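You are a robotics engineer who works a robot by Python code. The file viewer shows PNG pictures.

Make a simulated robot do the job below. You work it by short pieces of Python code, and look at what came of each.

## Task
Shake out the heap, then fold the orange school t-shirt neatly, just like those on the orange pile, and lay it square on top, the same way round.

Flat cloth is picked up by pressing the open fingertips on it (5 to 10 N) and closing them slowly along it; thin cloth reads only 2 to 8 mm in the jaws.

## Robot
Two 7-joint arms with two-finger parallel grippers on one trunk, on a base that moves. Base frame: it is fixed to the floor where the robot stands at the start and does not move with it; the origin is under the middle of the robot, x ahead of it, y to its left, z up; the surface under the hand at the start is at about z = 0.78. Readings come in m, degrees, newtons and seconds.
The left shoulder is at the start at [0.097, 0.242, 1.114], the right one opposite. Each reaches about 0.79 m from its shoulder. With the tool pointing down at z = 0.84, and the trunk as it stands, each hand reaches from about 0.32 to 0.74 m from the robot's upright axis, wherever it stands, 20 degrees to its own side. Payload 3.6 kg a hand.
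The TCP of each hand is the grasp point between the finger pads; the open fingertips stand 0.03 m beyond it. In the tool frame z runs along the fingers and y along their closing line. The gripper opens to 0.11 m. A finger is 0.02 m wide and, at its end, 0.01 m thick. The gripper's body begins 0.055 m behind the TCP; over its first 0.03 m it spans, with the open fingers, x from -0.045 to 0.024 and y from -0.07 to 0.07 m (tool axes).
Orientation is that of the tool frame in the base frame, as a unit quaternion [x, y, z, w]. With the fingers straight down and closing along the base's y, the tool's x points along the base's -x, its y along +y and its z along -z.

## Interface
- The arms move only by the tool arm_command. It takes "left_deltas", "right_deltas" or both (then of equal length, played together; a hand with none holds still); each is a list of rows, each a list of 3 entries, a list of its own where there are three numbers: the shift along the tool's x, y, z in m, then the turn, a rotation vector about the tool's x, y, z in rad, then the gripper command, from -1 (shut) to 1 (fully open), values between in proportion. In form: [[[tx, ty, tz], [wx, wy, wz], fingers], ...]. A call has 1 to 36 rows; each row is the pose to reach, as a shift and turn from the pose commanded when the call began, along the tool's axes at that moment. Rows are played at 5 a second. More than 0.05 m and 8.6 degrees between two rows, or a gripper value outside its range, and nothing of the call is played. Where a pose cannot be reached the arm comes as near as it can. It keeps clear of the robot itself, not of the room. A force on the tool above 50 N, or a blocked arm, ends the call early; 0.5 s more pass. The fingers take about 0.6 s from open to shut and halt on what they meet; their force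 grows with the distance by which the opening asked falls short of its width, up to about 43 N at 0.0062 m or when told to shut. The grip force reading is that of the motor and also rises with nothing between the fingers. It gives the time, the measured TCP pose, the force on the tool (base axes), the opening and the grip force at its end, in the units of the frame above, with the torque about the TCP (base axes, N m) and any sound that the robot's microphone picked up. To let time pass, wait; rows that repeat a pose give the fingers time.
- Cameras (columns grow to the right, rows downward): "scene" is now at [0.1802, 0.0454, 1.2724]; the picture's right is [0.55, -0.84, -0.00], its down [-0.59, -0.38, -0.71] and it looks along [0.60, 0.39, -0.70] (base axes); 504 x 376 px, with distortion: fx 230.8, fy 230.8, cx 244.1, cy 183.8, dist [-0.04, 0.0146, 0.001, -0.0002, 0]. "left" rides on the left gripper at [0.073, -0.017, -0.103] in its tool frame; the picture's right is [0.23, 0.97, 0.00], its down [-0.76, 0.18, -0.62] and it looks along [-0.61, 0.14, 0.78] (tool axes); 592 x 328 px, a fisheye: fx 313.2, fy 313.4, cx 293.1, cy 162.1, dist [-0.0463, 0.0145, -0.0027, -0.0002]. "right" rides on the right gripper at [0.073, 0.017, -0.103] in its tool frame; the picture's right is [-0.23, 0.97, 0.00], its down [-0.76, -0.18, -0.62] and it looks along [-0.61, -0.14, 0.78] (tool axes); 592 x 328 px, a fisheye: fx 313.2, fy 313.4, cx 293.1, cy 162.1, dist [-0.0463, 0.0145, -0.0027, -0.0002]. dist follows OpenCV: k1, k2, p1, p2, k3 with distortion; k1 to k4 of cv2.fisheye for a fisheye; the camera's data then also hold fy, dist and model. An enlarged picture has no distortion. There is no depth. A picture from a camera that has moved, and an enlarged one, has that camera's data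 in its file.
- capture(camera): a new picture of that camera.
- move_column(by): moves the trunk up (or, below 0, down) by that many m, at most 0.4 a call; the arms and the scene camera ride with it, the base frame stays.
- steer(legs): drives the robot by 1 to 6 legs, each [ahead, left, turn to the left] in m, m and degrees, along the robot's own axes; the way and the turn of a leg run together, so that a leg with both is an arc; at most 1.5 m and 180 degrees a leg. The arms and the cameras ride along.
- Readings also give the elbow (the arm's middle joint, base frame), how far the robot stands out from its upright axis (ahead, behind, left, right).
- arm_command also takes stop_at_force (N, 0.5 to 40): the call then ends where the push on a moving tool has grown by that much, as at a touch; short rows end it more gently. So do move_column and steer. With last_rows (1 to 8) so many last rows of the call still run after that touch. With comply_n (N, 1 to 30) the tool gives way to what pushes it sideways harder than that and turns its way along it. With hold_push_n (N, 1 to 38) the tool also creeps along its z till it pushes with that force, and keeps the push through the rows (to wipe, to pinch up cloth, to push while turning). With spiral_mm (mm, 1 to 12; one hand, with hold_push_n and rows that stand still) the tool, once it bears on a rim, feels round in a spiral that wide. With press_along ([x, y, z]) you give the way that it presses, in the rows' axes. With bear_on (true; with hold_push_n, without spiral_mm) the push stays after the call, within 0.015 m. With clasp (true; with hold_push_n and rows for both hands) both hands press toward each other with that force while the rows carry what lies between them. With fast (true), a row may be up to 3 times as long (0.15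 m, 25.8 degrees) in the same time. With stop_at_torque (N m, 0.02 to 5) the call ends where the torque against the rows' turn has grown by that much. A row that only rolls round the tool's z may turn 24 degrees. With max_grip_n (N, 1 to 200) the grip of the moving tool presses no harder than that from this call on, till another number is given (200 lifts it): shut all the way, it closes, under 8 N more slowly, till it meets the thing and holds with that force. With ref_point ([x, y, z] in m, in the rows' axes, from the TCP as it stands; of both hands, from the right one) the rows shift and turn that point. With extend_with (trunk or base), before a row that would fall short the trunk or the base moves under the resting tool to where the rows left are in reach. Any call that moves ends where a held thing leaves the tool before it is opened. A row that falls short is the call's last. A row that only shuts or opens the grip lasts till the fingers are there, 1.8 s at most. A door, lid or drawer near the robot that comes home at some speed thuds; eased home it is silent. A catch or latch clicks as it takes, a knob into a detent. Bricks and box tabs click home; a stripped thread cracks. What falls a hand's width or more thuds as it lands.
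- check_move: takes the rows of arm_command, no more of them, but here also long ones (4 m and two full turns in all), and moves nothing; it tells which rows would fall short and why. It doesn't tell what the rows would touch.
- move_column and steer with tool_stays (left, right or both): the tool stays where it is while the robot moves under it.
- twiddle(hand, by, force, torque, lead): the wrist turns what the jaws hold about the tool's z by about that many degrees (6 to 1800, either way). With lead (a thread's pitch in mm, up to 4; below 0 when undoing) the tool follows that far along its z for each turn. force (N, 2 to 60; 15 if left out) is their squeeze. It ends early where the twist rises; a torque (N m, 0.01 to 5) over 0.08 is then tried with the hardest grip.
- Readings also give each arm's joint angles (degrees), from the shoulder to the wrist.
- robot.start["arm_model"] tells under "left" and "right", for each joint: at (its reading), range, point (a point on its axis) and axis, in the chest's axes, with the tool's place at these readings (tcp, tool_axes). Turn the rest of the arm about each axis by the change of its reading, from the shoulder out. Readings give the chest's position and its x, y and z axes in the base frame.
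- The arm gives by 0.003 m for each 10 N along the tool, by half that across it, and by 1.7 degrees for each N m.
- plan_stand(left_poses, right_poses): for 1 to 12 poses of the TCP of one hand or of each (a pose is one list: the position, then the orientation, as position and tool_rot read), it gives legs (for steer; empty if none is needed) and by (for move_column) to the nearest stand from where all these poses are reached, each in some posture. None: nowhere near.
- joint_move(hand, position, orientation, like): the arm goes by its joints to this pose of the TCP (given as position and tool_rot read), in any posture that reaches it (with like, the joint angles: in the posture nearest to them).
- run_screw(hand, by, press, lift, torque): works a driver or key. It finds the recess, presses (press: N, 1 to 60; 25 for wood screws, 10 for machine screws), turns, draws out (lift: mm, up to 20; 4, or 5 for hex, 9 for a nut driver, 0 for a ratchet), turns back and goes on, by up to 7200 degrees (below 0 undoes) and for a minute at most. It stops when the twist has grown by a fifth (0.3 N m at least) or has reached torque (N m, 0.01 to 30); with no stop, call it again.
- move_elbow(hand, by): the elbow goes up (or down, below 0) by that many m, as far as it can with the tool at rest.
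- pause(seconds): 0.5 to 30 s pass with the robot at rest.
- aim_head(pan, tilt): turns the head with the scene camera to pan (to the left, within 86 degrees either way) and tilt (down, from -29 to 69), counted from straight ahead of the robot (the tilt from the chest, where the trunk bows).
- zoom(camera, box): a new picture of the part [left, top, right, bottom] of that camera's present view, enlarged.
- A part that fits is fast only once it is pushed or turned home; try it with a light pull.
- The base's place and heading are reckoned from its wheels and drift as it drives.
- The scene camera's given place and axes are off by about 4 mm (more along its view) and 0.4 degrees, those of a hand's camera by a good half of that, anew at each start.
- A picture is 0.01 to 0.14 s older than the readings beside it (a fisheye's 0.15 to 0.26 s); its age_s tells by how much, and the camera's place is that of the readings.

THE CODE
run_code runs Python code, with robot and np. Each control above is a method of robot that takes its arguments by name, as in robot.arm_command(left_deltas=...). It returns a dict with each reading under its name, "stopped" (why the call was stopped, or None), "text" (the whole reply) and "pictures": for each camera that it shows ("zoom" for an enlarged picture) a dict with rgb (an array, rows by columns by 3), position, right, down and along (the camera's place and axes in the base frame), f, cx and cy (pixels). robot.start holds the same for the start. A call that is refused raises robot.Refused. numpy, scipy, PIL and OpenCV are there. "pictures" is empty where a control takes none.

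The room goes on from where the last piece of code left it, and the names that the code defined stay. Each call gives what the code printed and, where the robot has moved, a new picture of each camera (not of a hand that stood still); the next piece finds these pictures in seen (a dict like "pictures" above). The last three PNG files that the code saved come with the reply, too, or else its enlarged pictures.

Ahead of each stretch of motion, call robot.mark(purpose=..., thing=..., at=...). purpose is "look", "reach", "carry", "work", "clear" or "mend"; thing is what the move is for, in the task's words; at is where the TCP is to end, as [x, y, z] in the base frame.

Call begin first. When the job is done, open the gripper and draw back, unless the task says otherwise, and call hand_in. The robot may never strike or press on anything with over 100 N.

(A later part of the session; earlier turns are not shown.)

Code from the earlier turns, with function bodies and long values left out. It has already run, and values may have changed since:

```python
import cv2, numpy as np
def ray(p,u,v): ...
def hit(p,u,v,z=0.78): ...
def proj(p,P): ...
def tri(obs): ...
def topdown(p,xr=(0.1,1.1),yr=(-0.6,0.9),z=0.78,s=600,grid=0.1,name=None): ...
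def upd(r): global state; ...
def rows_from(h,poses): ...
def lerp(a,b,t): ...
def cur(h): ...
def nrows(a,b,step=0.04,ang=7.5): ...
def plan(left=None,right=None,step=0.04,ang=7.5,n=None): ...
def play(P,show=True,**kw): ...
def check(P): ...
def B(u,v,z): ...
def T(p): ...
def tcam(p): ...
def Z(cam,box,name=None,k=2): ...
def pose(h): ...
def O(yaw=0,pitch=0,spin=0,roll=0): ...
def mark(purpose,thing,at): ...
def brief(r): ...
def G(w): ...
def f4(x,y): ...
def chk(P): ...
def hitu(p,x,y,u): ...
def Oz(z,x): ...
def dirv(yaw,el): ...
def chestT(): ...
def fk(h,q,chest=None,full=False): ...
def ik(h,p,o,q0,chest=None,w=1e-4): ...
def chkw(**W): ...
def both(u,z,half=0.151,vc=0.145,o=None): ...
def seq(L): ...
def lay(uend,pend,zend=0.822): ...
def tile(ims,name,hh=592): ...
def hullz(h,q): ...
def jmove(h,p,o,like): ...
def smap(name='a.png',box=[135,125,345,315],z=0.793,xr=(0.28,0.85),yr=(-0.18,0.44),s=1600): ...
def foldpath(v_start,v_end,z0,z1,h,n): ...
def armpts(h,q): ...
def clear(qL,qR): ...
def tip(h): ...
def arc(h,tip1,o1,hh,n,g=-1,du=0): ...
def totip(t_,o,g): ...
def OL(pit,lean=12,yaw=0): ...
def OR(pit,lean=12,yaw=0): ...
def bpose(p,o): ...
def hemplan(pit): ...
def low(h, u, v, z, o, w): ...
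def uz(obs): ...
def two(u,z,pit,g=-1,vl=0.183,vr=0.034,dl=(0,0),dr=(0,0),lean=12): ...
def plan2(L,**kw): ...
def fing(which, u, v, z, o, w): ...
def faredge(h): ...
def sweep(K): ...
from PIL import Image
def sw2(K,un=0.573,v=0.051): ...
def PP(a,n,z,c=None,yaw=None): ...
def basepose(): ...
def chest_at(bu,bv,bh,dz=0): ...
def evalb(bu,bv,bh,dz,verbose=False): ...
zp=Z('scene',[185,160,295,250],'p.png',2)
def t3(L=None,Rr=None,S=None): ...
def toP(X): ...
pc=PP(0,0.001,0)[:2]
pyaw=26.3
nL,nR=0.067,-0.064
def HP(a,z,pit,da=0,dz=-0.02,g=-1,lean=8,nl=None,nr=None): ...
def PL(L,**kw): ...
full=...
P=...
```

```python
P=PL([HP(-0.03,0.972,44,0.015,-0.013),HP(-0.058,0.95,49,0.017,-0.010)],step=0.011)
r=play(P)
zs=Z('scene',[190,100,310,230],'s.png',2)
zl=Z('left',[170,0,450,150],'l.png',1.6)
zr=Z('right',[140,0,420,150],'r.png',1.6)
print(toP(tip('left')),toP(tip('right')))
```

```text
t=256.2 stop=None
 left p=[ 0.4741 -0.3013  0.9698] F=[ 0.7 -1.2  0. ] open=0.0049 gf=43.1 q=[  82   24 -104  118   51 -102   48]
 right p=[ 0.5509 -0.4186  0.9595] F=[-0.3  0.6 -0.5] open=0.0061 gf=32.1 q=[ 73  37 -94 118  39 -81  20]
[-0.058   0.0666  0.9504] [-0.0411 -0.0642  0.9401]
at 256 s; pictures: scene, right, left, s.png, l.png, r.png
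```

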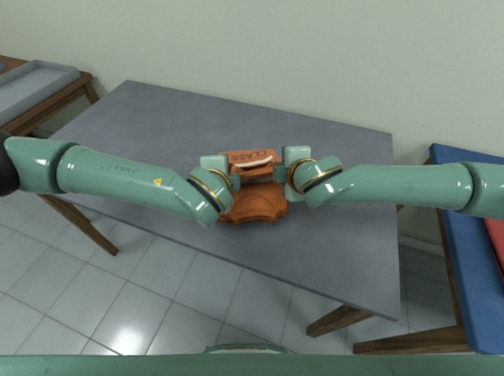

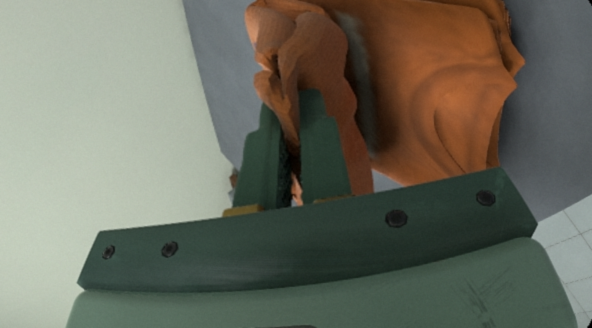

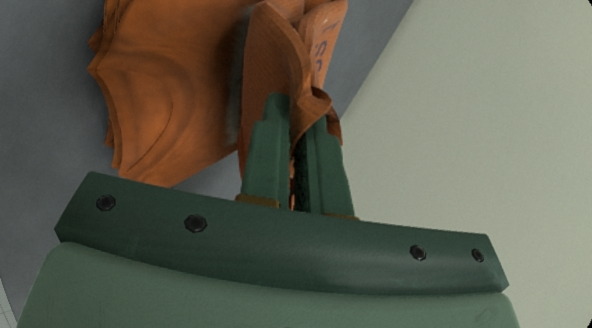

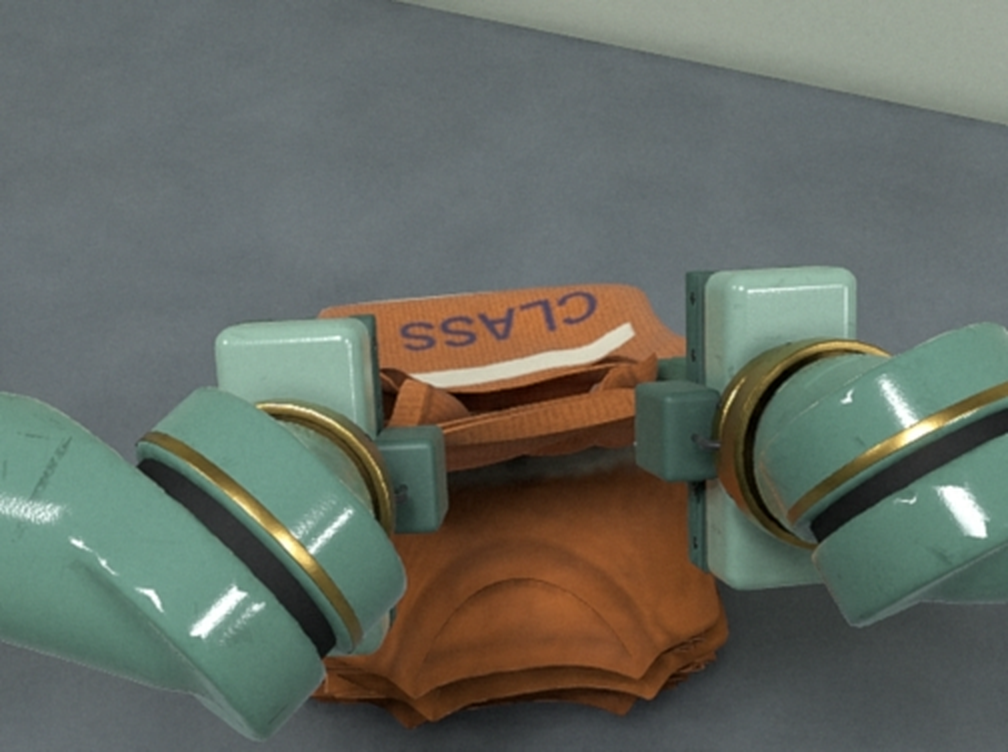

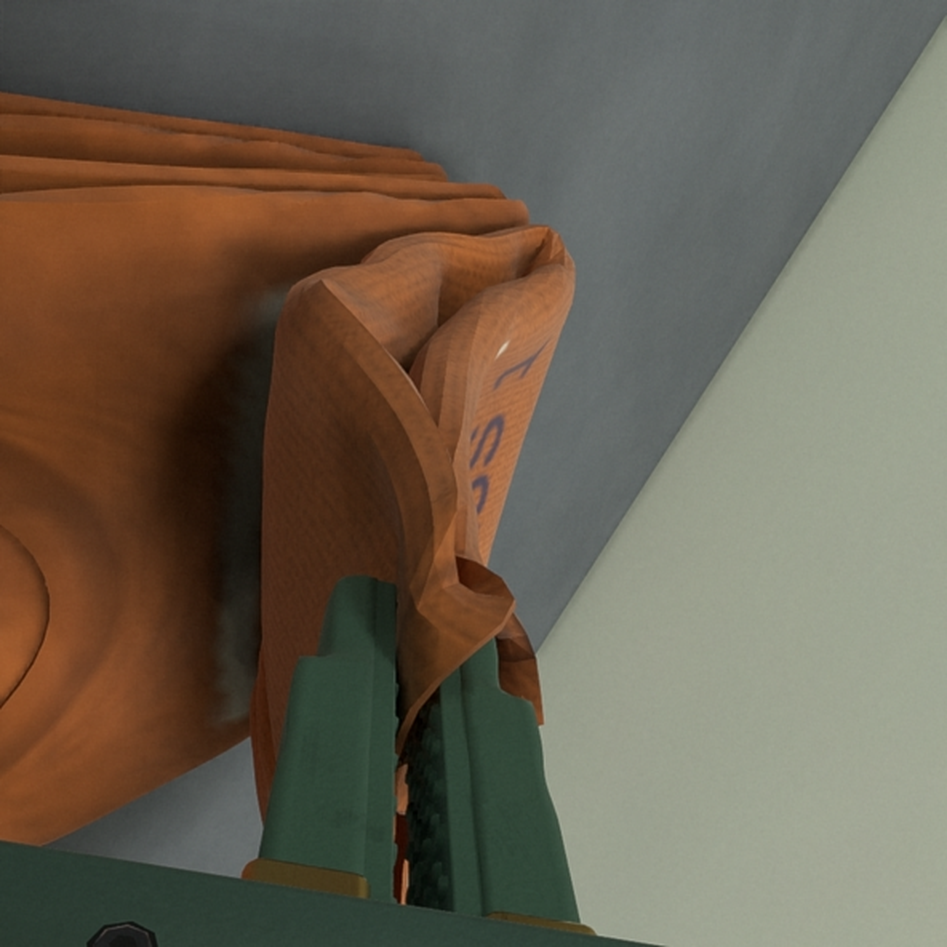

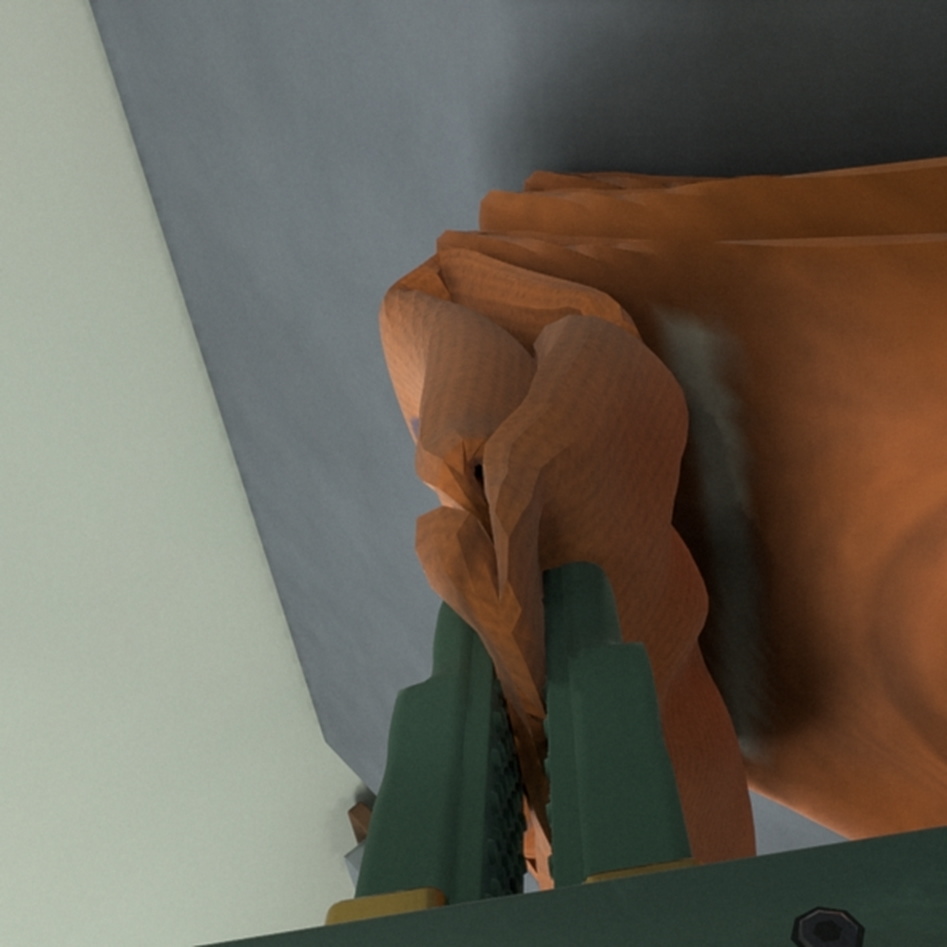

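```python
P=PL([HP(-0.076,0.92,54,0.019,-0.006),HP(-0.085,0.882,59,0.02,-0.002)],step=0.011)
print(chk(P))
r=play(P)
zs=Z('scene',[190,120,310,230],'s.png',2)
zl=Z('left',[170,0,450,170],'l.png',1.6)
zr=Z('right',[140,0,420,170],'r.png',1.6)
print(toP(tip('left')),toP(tip('right')))
```

```text
every row is in reach
t=258.4 stop=None
 left p=[ 0.447  -0.3141  0.8967] F=[ 0.3 -0.8  0.1] open=0.0049 gf=43.2 q=[  71   20 -114  114   30 -108   59]
 right p=[ 0.5258 -0.43    0.8954] F=[-0.2  0.5 -0.4] open=0.0059 gf=32.1 q=[ 60  37 -99 115  11 -80  30]
[-0.085   0.0672  0.8813] [-0.0657 -0.0634  0.8801]
at 260 s; pictures: scene, right, left, s.png, l.png, r.png
```

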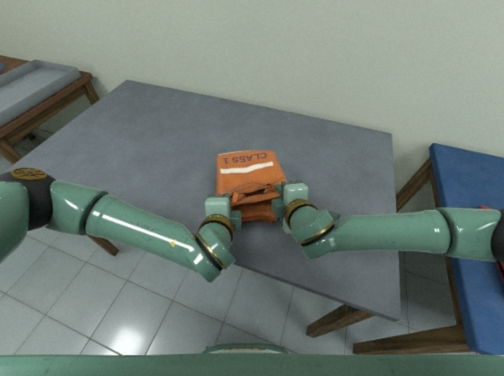

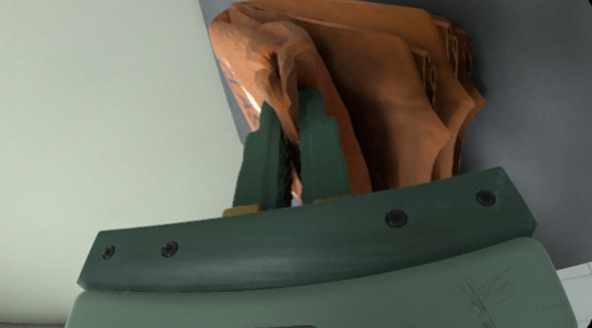

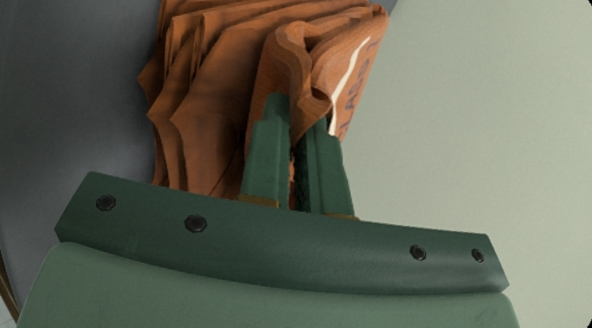

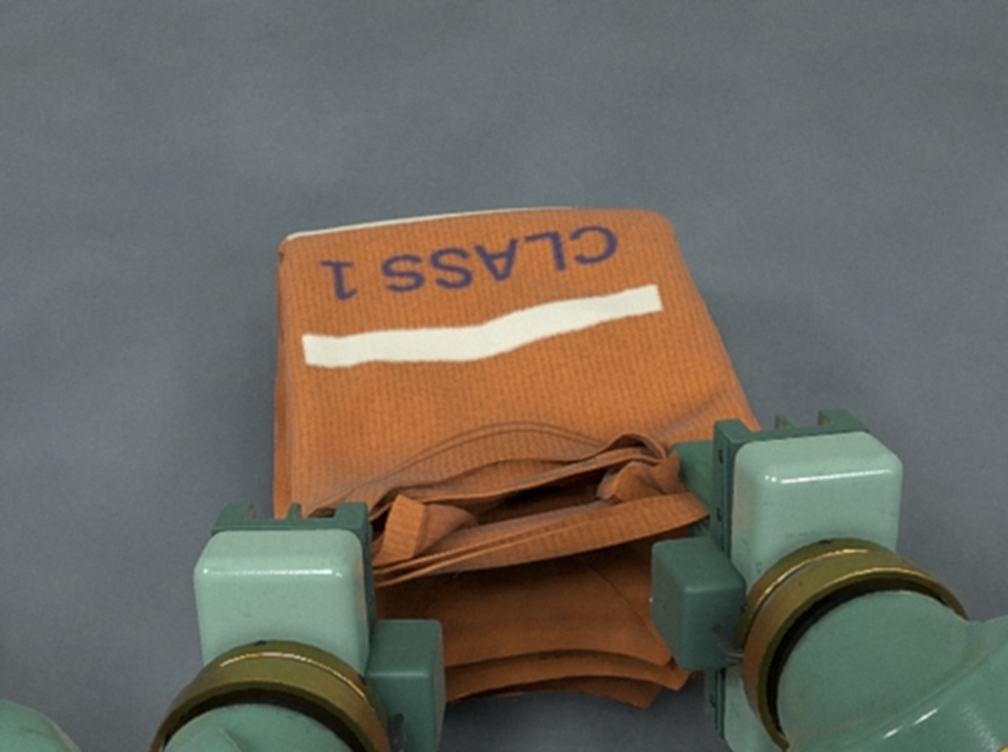

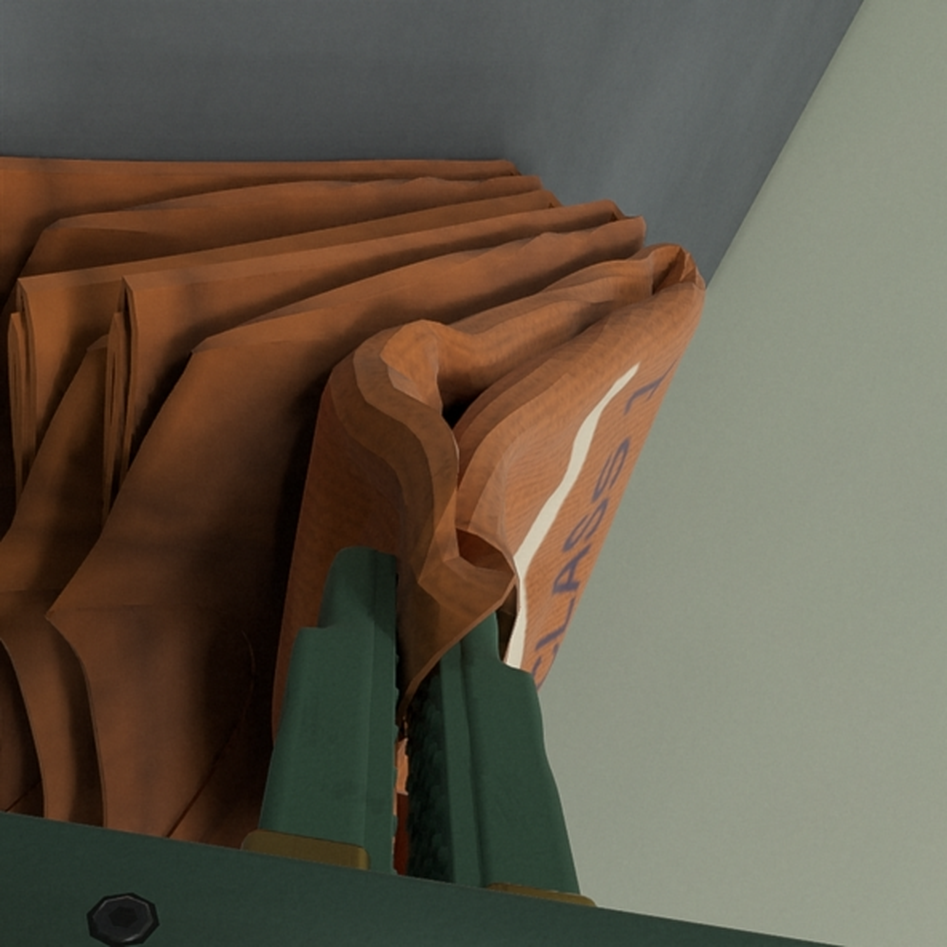

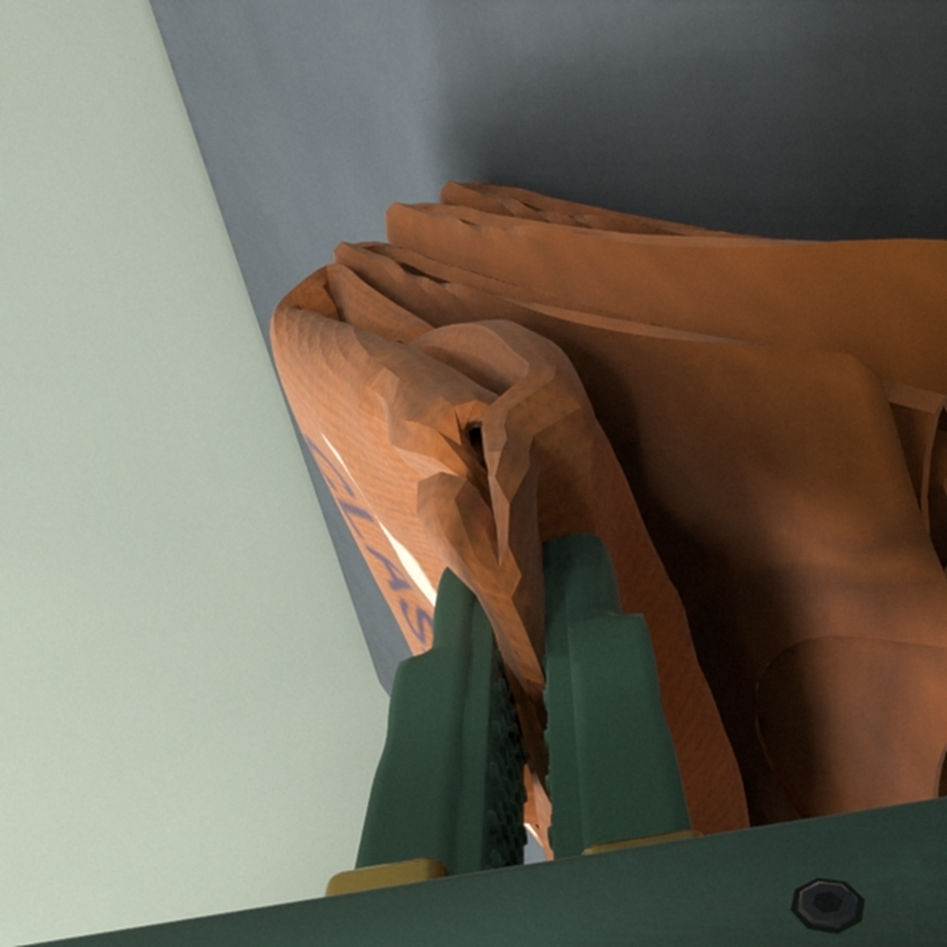

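```python
for n,a_ in dict(stripeL=((637,366),None,(305,350)),stripeR=(None,(325,435),(660,298)),one=((655,385),None,(340,280)),C=(None,(322,462),(600,243)),foldL=((690,262),None,(280,245)),foldR=(None,(283,305),(668,215))).items():
    X,e=t3(*a_); print(n,e,toP(X))
for n,(x,y,z) in dict(far_mid=(480,210,0.868),far_L=(290,234,0.868),far_R=(650,211,0.868),collar=(510,423,0.875),collar_in=(520,452,0.878),neckL=(400,495,0.89),neckR=(660,440,0.89),hemmid=(540,530,0.885),sideL=(290,450,0.865),sideR=(740,390,0.865),st_mid=(480,342,0.872)).items():
    print(n,toP(hit(zs,x/2,y/2,z)))
for n,(x,y,z) in dict(stripeL=(435,425,0.851),stripeR=(572,190,0.851),collar=(620,350,0.846),collar_in=(668,375,0.846),farstripeL=(258,382,0.851),farstripeR=(405,148,0.851)).items():
    print('pile',n,toP(hit(zp,x/2,y/2,z)))
zz=Z('scene',[222,165,292,215],'s.png',2)
```

```text
stripeL [0.0003 0.0003] [0.0192 0.0826 0.8794]
stripeR [0.0047 0.0047] [ 0.0305 -0.0679  0.8816]
one [0.0008 0.0008] [0.0609 0.0661 0.877 ]
C [0.0061 0.0061] [ 0.0681 -0.0463  0.8777]
foldL [0.0027 0.0027] [0.096  0.0915 0.8647]
foldR [0.0075 0.0075] [ 0.0964 -0.0817  0.864 ]
far_mid [0.1099 0.     0.868 ]
far_L [0.1012 0.0891 0.868 ]
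far_R [ 0.1027 -0.0794  0.868 ]
collar [-0.0237 -0.0006  0.875 ]
collar_in [-0.0413 -0.0028  0.878 ]
neckL [-0.0674  0.047   0.89  ]
neckR [-0.0489 -0.0577  0.89  ]
hemmid [-0.0848 -0.0058  0.885 ]
sideL [-0.0226  0.0911  0.865 ]
sideR [-0.0059 -0.1017  0.865 ]
st_mid [0.0243 0.0076 0.872 ]
pile stripeL [0.0089 0.0711 0.851 ]
pile stripeR [ 0.0026 -0.0722  0.851 ]
pile collar [-0.0439  0.0064  0.846 ]
pile collar_in [-0.0656  0.013   0.846 ]
pile farstripeL [0.0813 0.0733 0.851 ]
pile farstripeR [ 0.0806 -0.0743  0.851 ]
at 260 s; pictures: s.png
```

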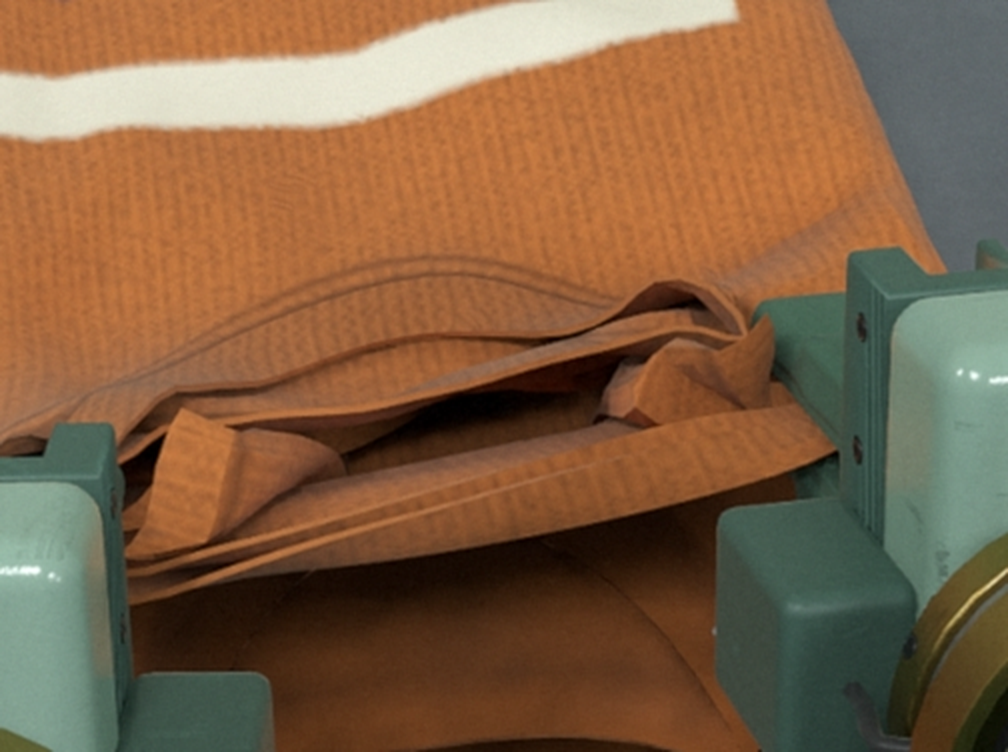

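```python
P=PL([HP(-0.095,0.876,60,0.013,0.0),HP(-0.099,0.864,62,0.011,0.002)],step=0.006)
print(chk(P))
r=play(P)
zs=Z('scene',[200,130,305,230],'s.png',2)
zl=Z('left',[150,0,430,170],'l.png',1.6)
zr=Z('right',[160,0,440,170],'r.png',1.6)
print(toP(tip('left')),toP(tip('right')))
```

```text
every row is in reach
t=261.1 stop=None
 left p=[ 0.4337 -0.3202  0.8785] F=[ 0.3 -1.4  0.1] open=0.0049 gf=43.0 q=[  67   19 -116  112   24 -111   62]
 right p=[ 0.5057 -0.4405  0.8802] F=[ 0.   0.9 -0.5] open=0.0059 gf=32.3 q=[  56   37 -101  115    3  -83   34]
[-0.0989  0.0675  0.8645] [-0.0875 -0.064   0.8663]
at 262 s; pictures: scene, right, left, s.png, l.png, r.png
```

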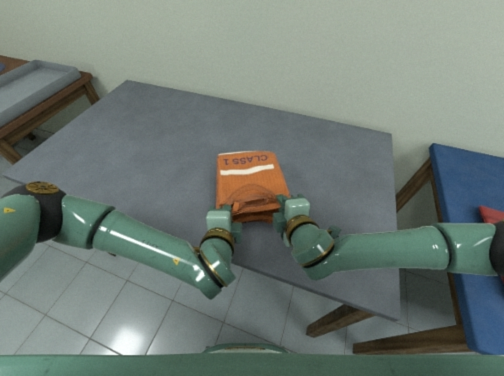

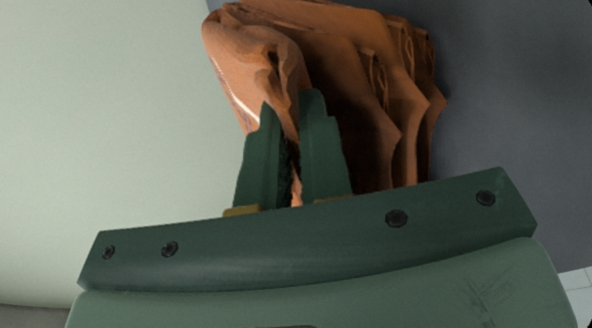

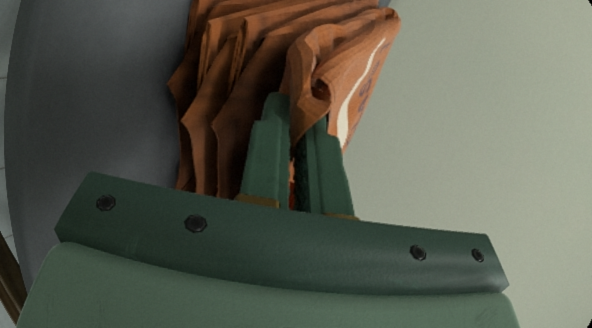

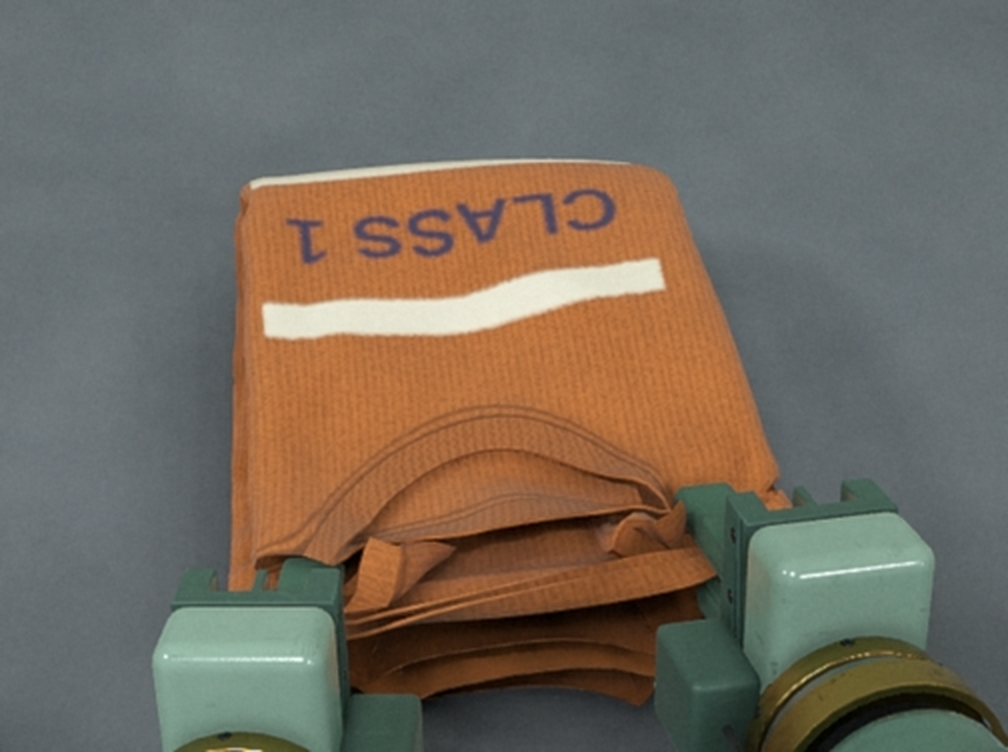

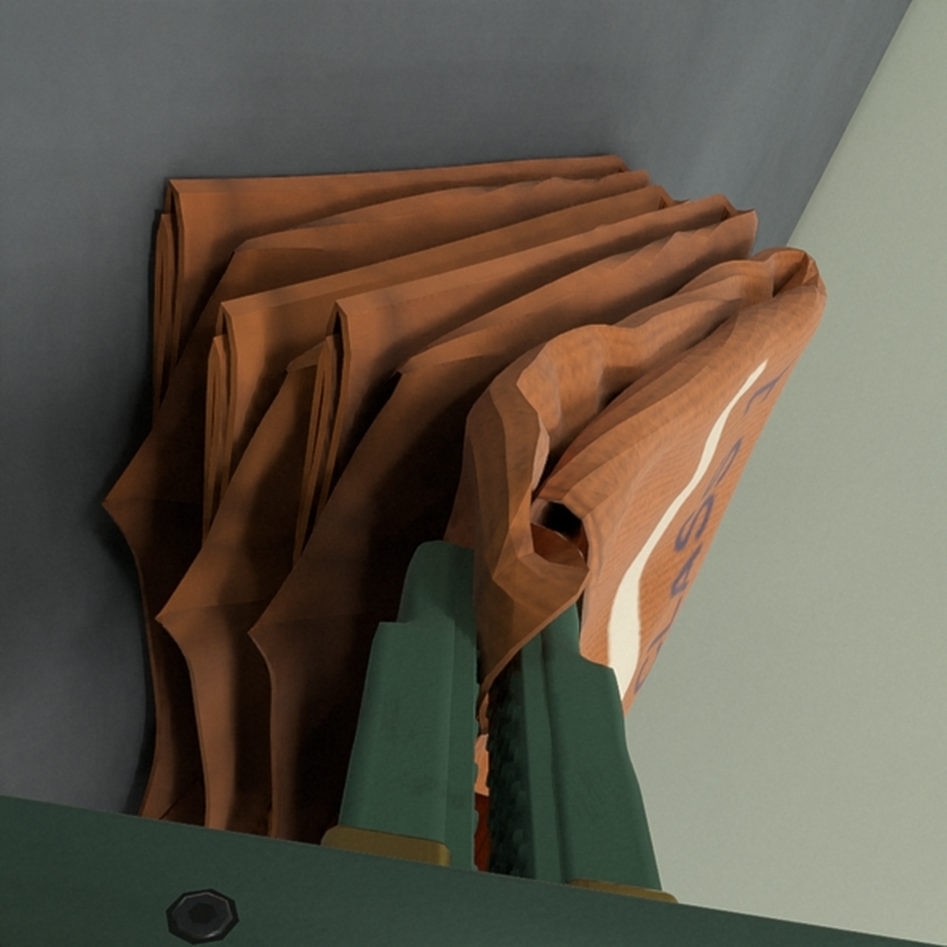

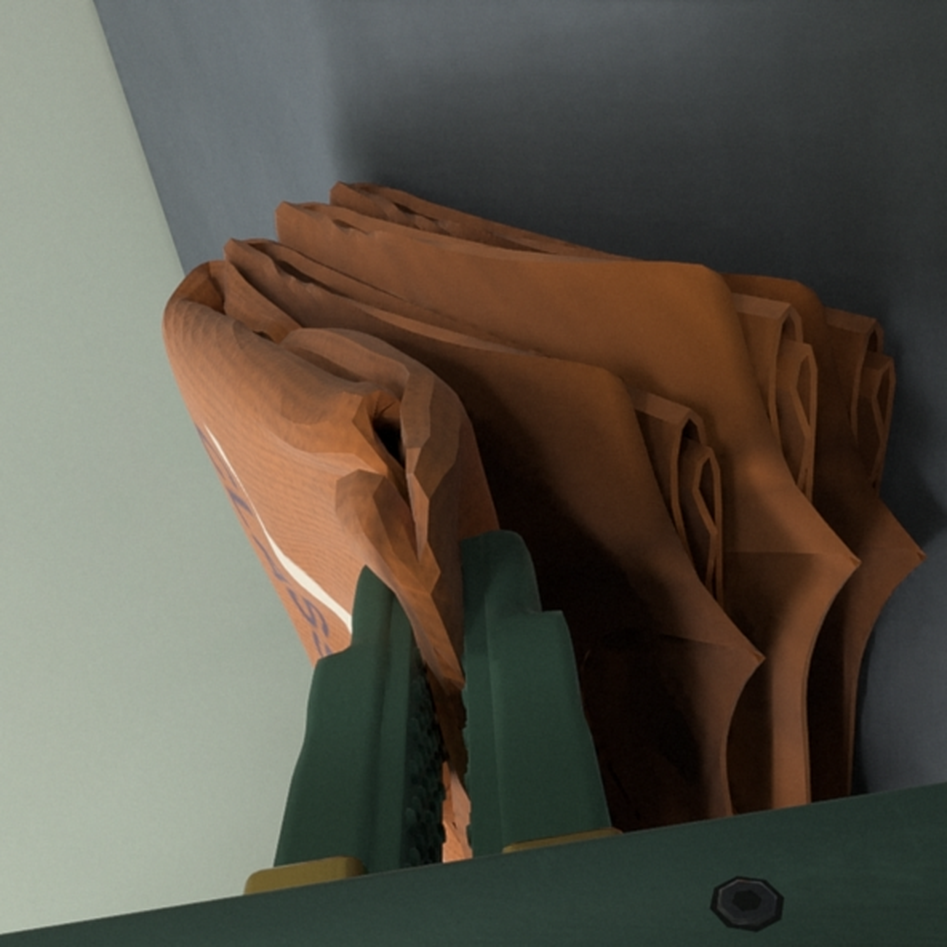

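```python
for n,a_ in dict(stripeL=((765,361),None,(264,320)),stripeR=(None,(204,425),(662,274)),foldL=((808,255),None,(243,190)),foldR=(None,(175,300),(675,185))).items():
    X,e=t3(*a_); print(n,e,toP(X))
for n,(x,y,z) in dict(far_mid=(480,160,0.868),stL=(264,320,0.875),stR=(662,274,0.877),collar=(500,405,0.87),collar_in=(500,449,0.87),neckL=(257,555,0.875),neckR=(670,510,0.875),hemmid=(540,612,0.868),sideL=(245,450,0.865),sideR=(745,390,0.865),shR=(778,470,0.868)).items():
    print(n,toP(hit(zs,x/2,y/2,z)))
z1=Z('scene',[212,190,250,218],'a.png',2)
z2=Z('scene',[258,185,296,213],'b.png',2)
z3=Z('left',[270,40,370,140],'c.png',1.5)
```

```text
stripeL [0.0012 0.0012] [0.0168 0.0831 0.8762]
stripeR [0.0046 0.0046] [ 0.0227 -0.0688  0.8786]
foldL [0.0024 0.0024] [0.1004 0.0901 0.8635]
foldR [0.0071 0.0071] [ 0.0838 -0.0834  0.8638]
far_mid [ 0.107  -0.0087  0.868 ]
stL [0.0185 0.0842 0.875 ]
stR [ 0.028  -0.0732  0.877 ]
collar [-0.0267 -0.0034  0.87  ]
collar_in [-0.0472 -0.0013  0.87  ]
neckL [-0.0898  0.0888  0.875 ]
neckR [-0.0828 -0.0584  0.875 ]
hemmid [-0.1167 -0.0081  0.868 ]
sideL [-0.0363  0.0932  0.865 ]
sideR [-0.0233 -0.0983  0.865 ]
shR [-0.0637 -0.1025  0.868 ]
at 267 s; pictures: a.png, b.png, c.png
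```

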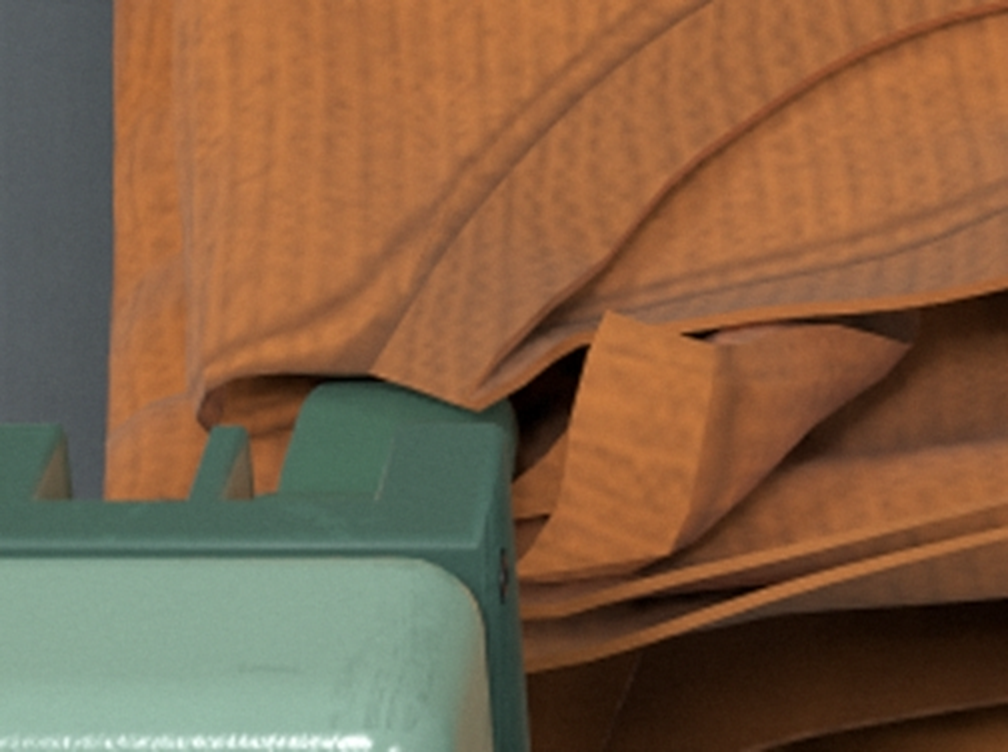

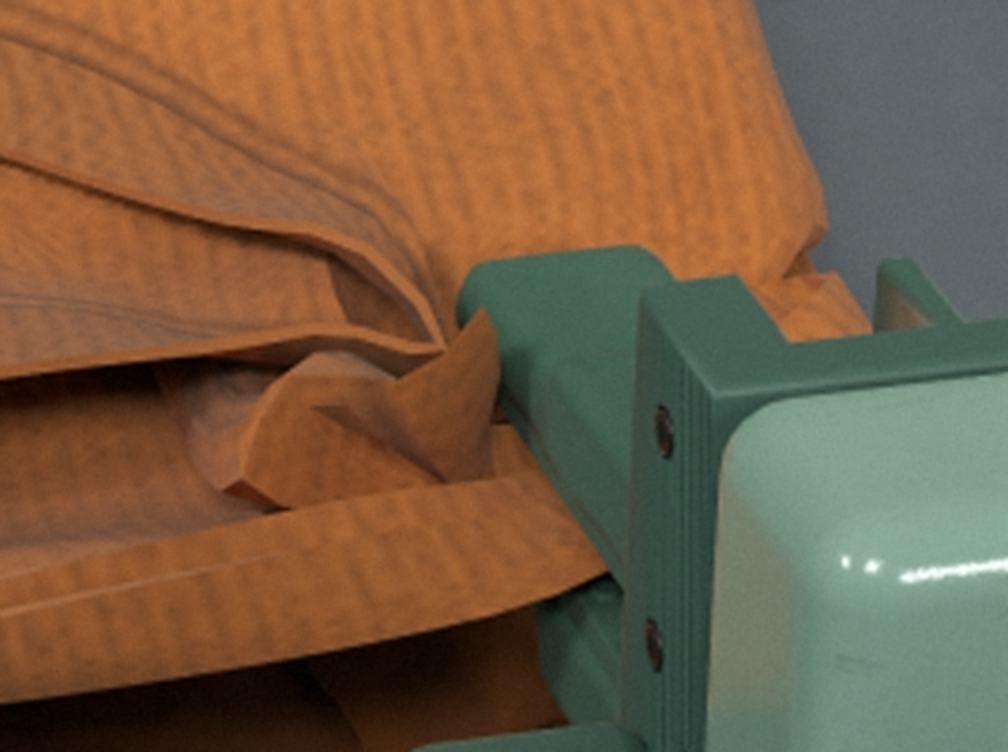

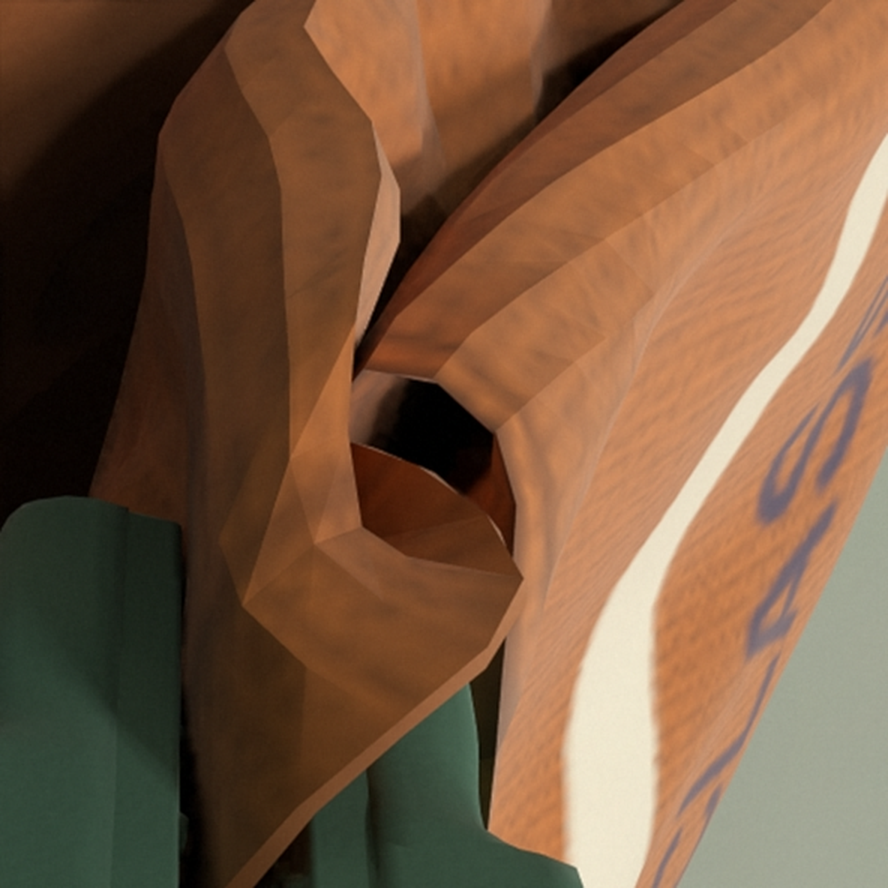

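```python
mark('clear','folded orange t-shirt',PP(-0.20,0.12,0.94))
g1=G(0.019)
L=[HP(-0.100,0.8635,62,0.011,0.001,g=g1),HP(-0.103,0.8625,62,0.011,0.001,g=g1),HP(-0.135,0.858,62,0.009,0.0,g=g1),HP(-0.162,0.856,60,0.005,0.0,g=g1),
   HP(-0.175,0.885,52,0.0,0.0,g=G(0.025),nl=0.09,nr=-0.087),HP(-0.165,0.93,42,0,0,g=G(0.03),nl=0.125,nr=-0.122)]
P=PL(L,step=[0.01,0.01,0.011,0.014,0.022,0.03])
print(len(P['left']),chk(P))
```

```text
14 every row is in reach
at 267 s; pictures: scene
```

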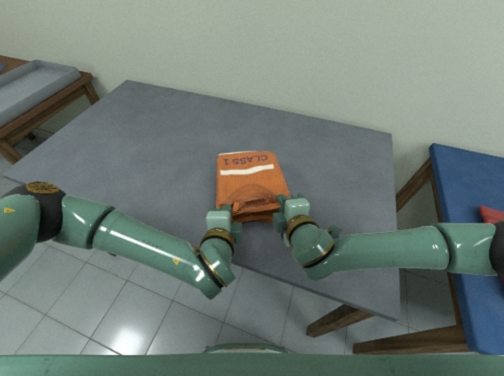

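```python
r=play(plan(left=[(None,None,g1)],right=[(None,None,g1)]))
P=PL(L[1:4],step=[0.01,0.011,0.014])
r=play(P)
zs=Z('scene',[200,135,305,235],'s.png',2)
zl=Z('left',[150,0,430,170],'l.png',1.6)
zr=Z('right',[160,0,440,170],'r.png',1.6)
print(toP(tip('left')),toP(tip('right')))
```

```text
t=271.8 stop=None
 left p=[ 0.4335 -0.321   0.8784] F=[-0.3 -0.2  0.3] open=0.0187 gf=0.1 q=[  67   19 -116  112   25 -111   62]
 right p=[ 0.5062 -0.4406  0.8797] F=[ 0.2 -0.5 -0.2] open=0.0191 gf=0.0 q=[  56   37 -101  115    3  -82   34]
t=274.0 stop=None
 left p=[ 0.378  -0.3479  0.8707] F=[-0.1  0.   0.4] open=0.0187 gf=0.1 q=[  59   19 -115  117   26 -123   66]
 right p=[ 0.4441 -0.472   0.8711] F=[ 0.  -0.4 -0.2] open=0.0191 gf=0.0 q=[  50   40 -103  124    0  -91   36]
[-0.1616  0.0674  0.8559] [-0.1574 -0.0646  0.8561]
at 275 s; pictures: scene, right, left, s.png, l.png, r.png
```

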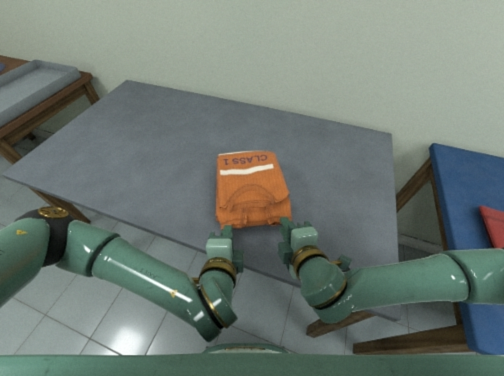

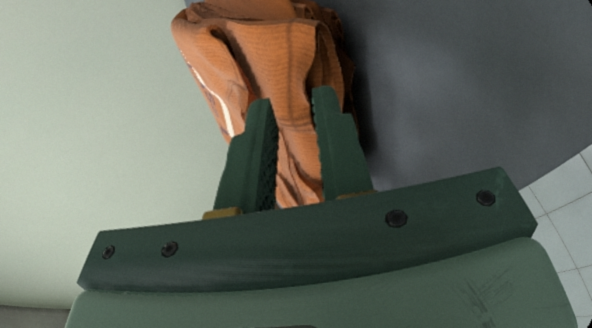

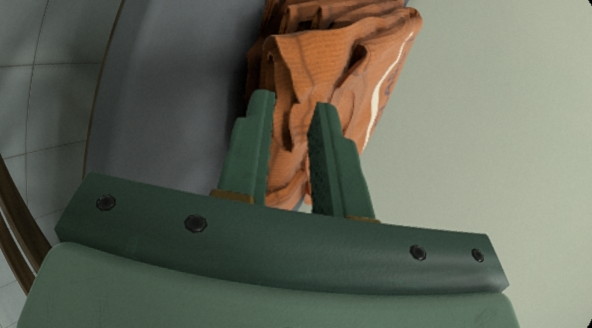

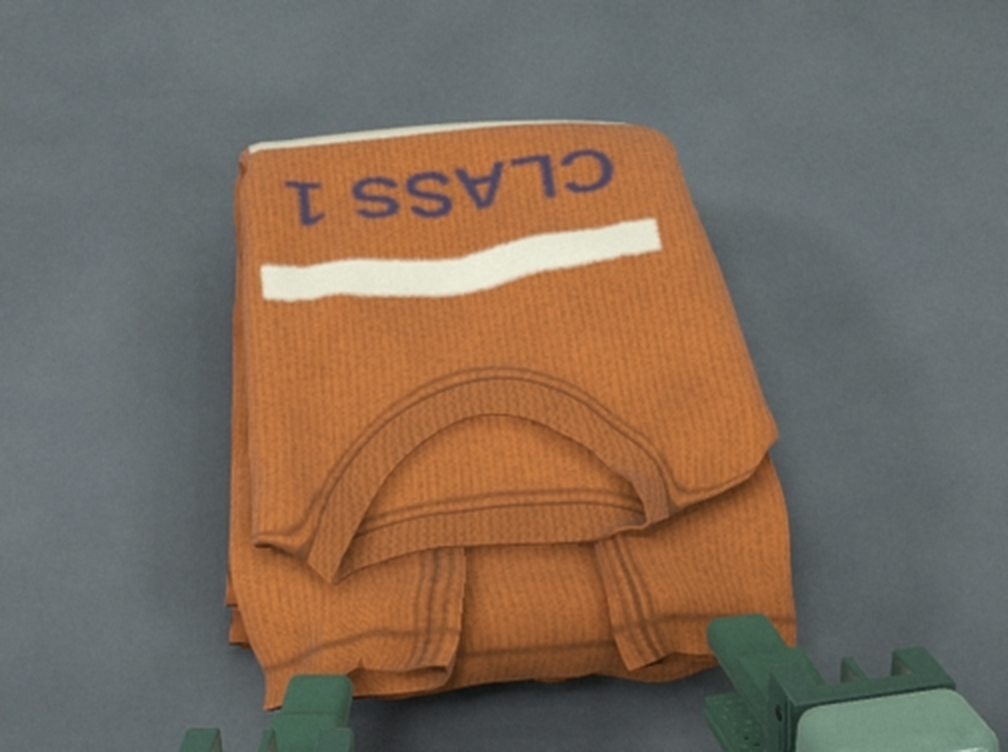

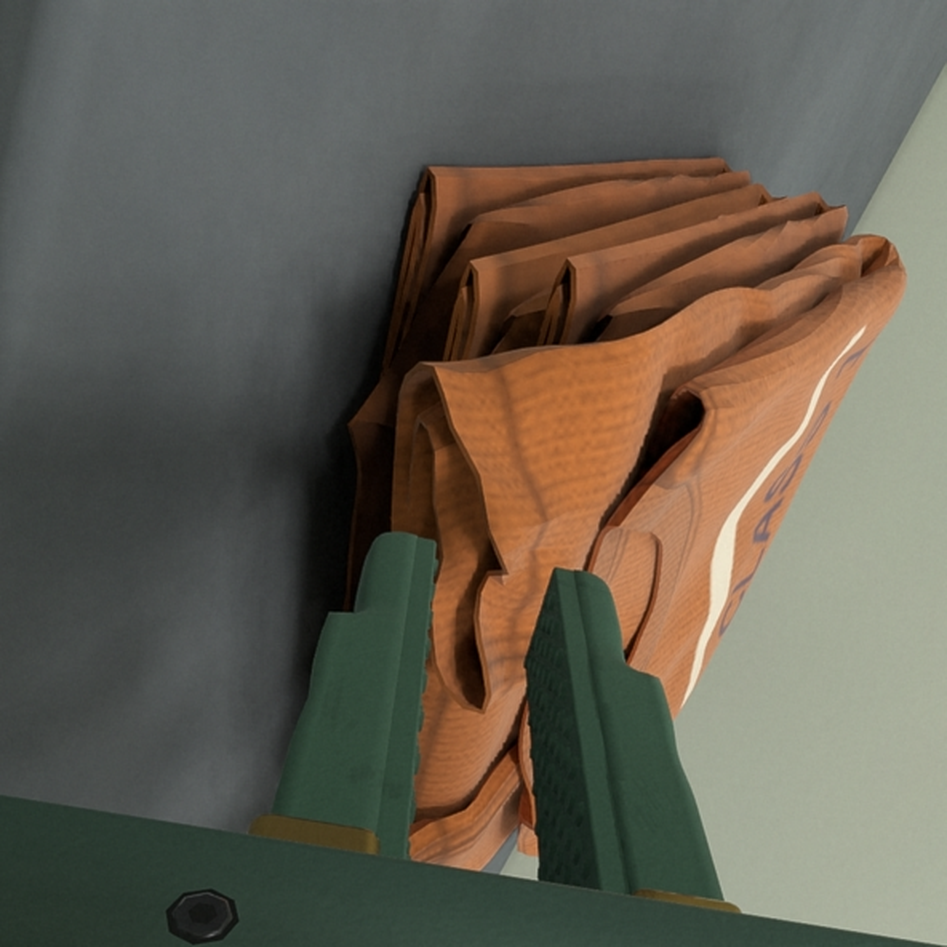

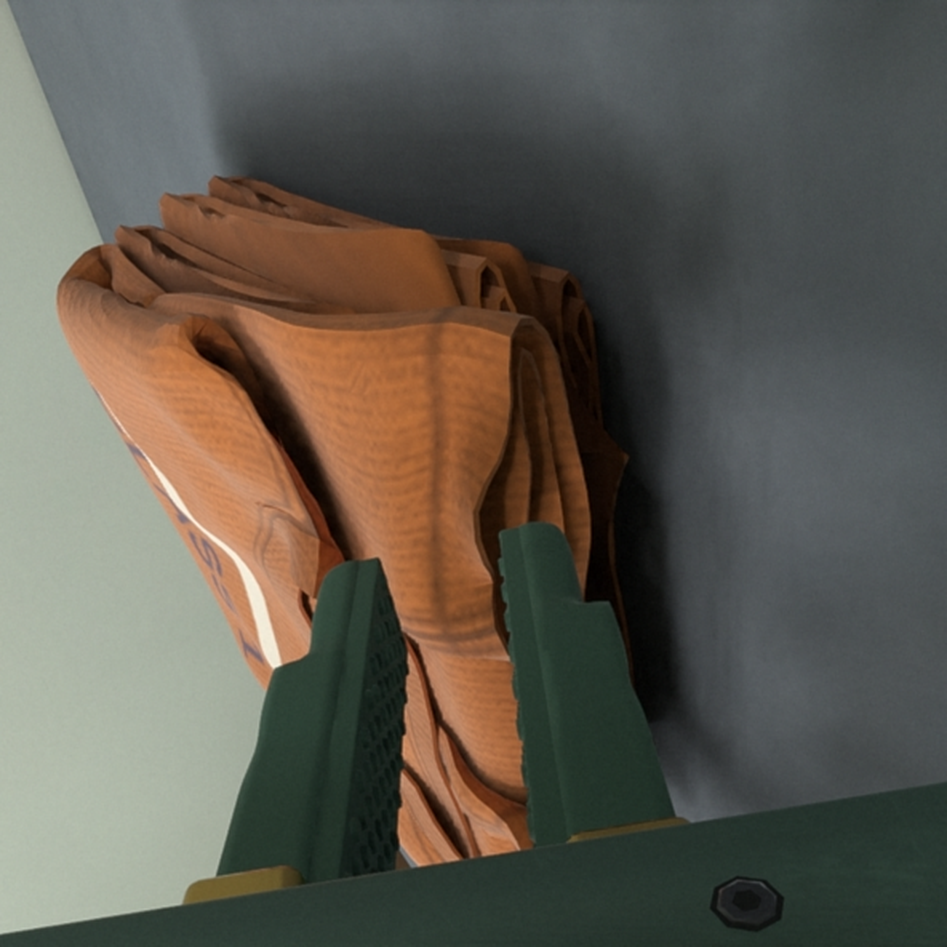

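```python
for n,a_ in dict(neckL=((610,527),None,(335,583)),shL=((690,392),None,(255,543)),hemL=((435,365),None,(266,708)),flapL=((485,708),None,(447,672)),flapLb=((500,572),None,(360,672)),
    neckR=(None,(317,597),(645,525)),shR=(None,(195,325),(770,450)),hemR=(None,(520,320),(797,645)),flapR=(None,(505,660),(632,668)),stripeL=((863,327),None,(263,282)),foldL=((890,240),None,(243,153))).items():
    X,e=t3(*a_); print(n,e,toP(X))
def ptop(p,z,name,ar=(-0.2,0.16),nr=(-0.16,0.16),s=2600):
    H=int((ar[1]-ar[0])*s);W=int((nr[1]-nr[0])*s)
    A=ar[1]-(np.arange(H)+.5)/s; N=nr[1]-(np.arange(W)+.5)/s
    AA,NN=np.meshgrid(A,N,indexing='ij'); y=np.radians(pyaw)
    pts=np.stack([pc[0]+AA.ravel()*np.cos(y)-NN.ravel()*np.sin(y),pc[1]+AA.ravel()*np.sin(y)+NN.ravel()*np.cos(y),np.full(AA.size,z)],1)
    uv=proj(p,pts).reshape(H,W,2).astype(np.float32)
    im=cv2.remap(np.ascontiguousarray(p['rgb']),uv[...,0],uv[...,1],cv2.INTER_CUBIC)
    ov=im.copy()
    for x in np.arange(-0.2,0.16,0.05):
        r_=int((ar[1]-x)*s);cv2.line(ov,(0,r_),(W,r_),(255,255,255),1);cv2.putText(im,'%.2f'%x,(2,r_-2),0,.45,(255,255,0),1)
        c_=int((nr[1]-x)*s);cv2.line(ov,(c_,0),(c_,H),(255,255,255),1);cv2.putText(im,'%.2f'%x,(c_+2,12),0,.45,(0,255,255),1)
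    im=cv2.addWeighted(ov,.25,im,.75,0)
    ol=np.array([[0.112,0.09],[0.112,-0.085],[-0.095,-0.097],[-0.12,-0.053],[-0.105,0],[-0.12,0.052],[-0.095,0.096]])
    cv2.polylines(im,[np.stack([(nr[1]-ol[:,1])*s,(ar[1]-ol[:,0])*s],1).astype(np.int32)],True,(0,255,0),1)
    Image.fromarray(im).save(name)
zs2=Z('scene',[190,135,315,240],None)
ptop(zs2,0.866,'t.png')
z1=Z('left',[270,30,400,150],'a.png',1.6)
z2=Z('right',[190,20,320,140],'b.png',1.6)
```

```text
neckL [0.0017 0.0017] [-0.1114  0.0617  0.8603]
shL [0.0023 0.0023] [-0.0933  0.0885  0.8613]
hemL [0.001 0.001] [-0.1394  0.0896  0.8258]
flapL [0.0001 0.0001] [-0.1462  0.0267  0.8572]
flapLb [0.0002 0.0002] [-0.1396  0.056   0.8491]
neckR [0.0043 0.0043] [-0.1028 -0.0445  0.8667]
shR [0.0039 0.0039] [-0.0688 -0.0964  0.8601]
hemR [0.007 0.007] [-0.1339 -0.0979  0.8235]
flapR [0.003 0.003] [-0.146  -0.0366  0.8441]
stripeL [0.0014 0.0014] [0.0167 0.0831 0.876 ]
foldL [0.0021 0.0021] [0.1012 0.0904 0.8622]
at 275 s; pictures: t.png, a.png, b.png
```

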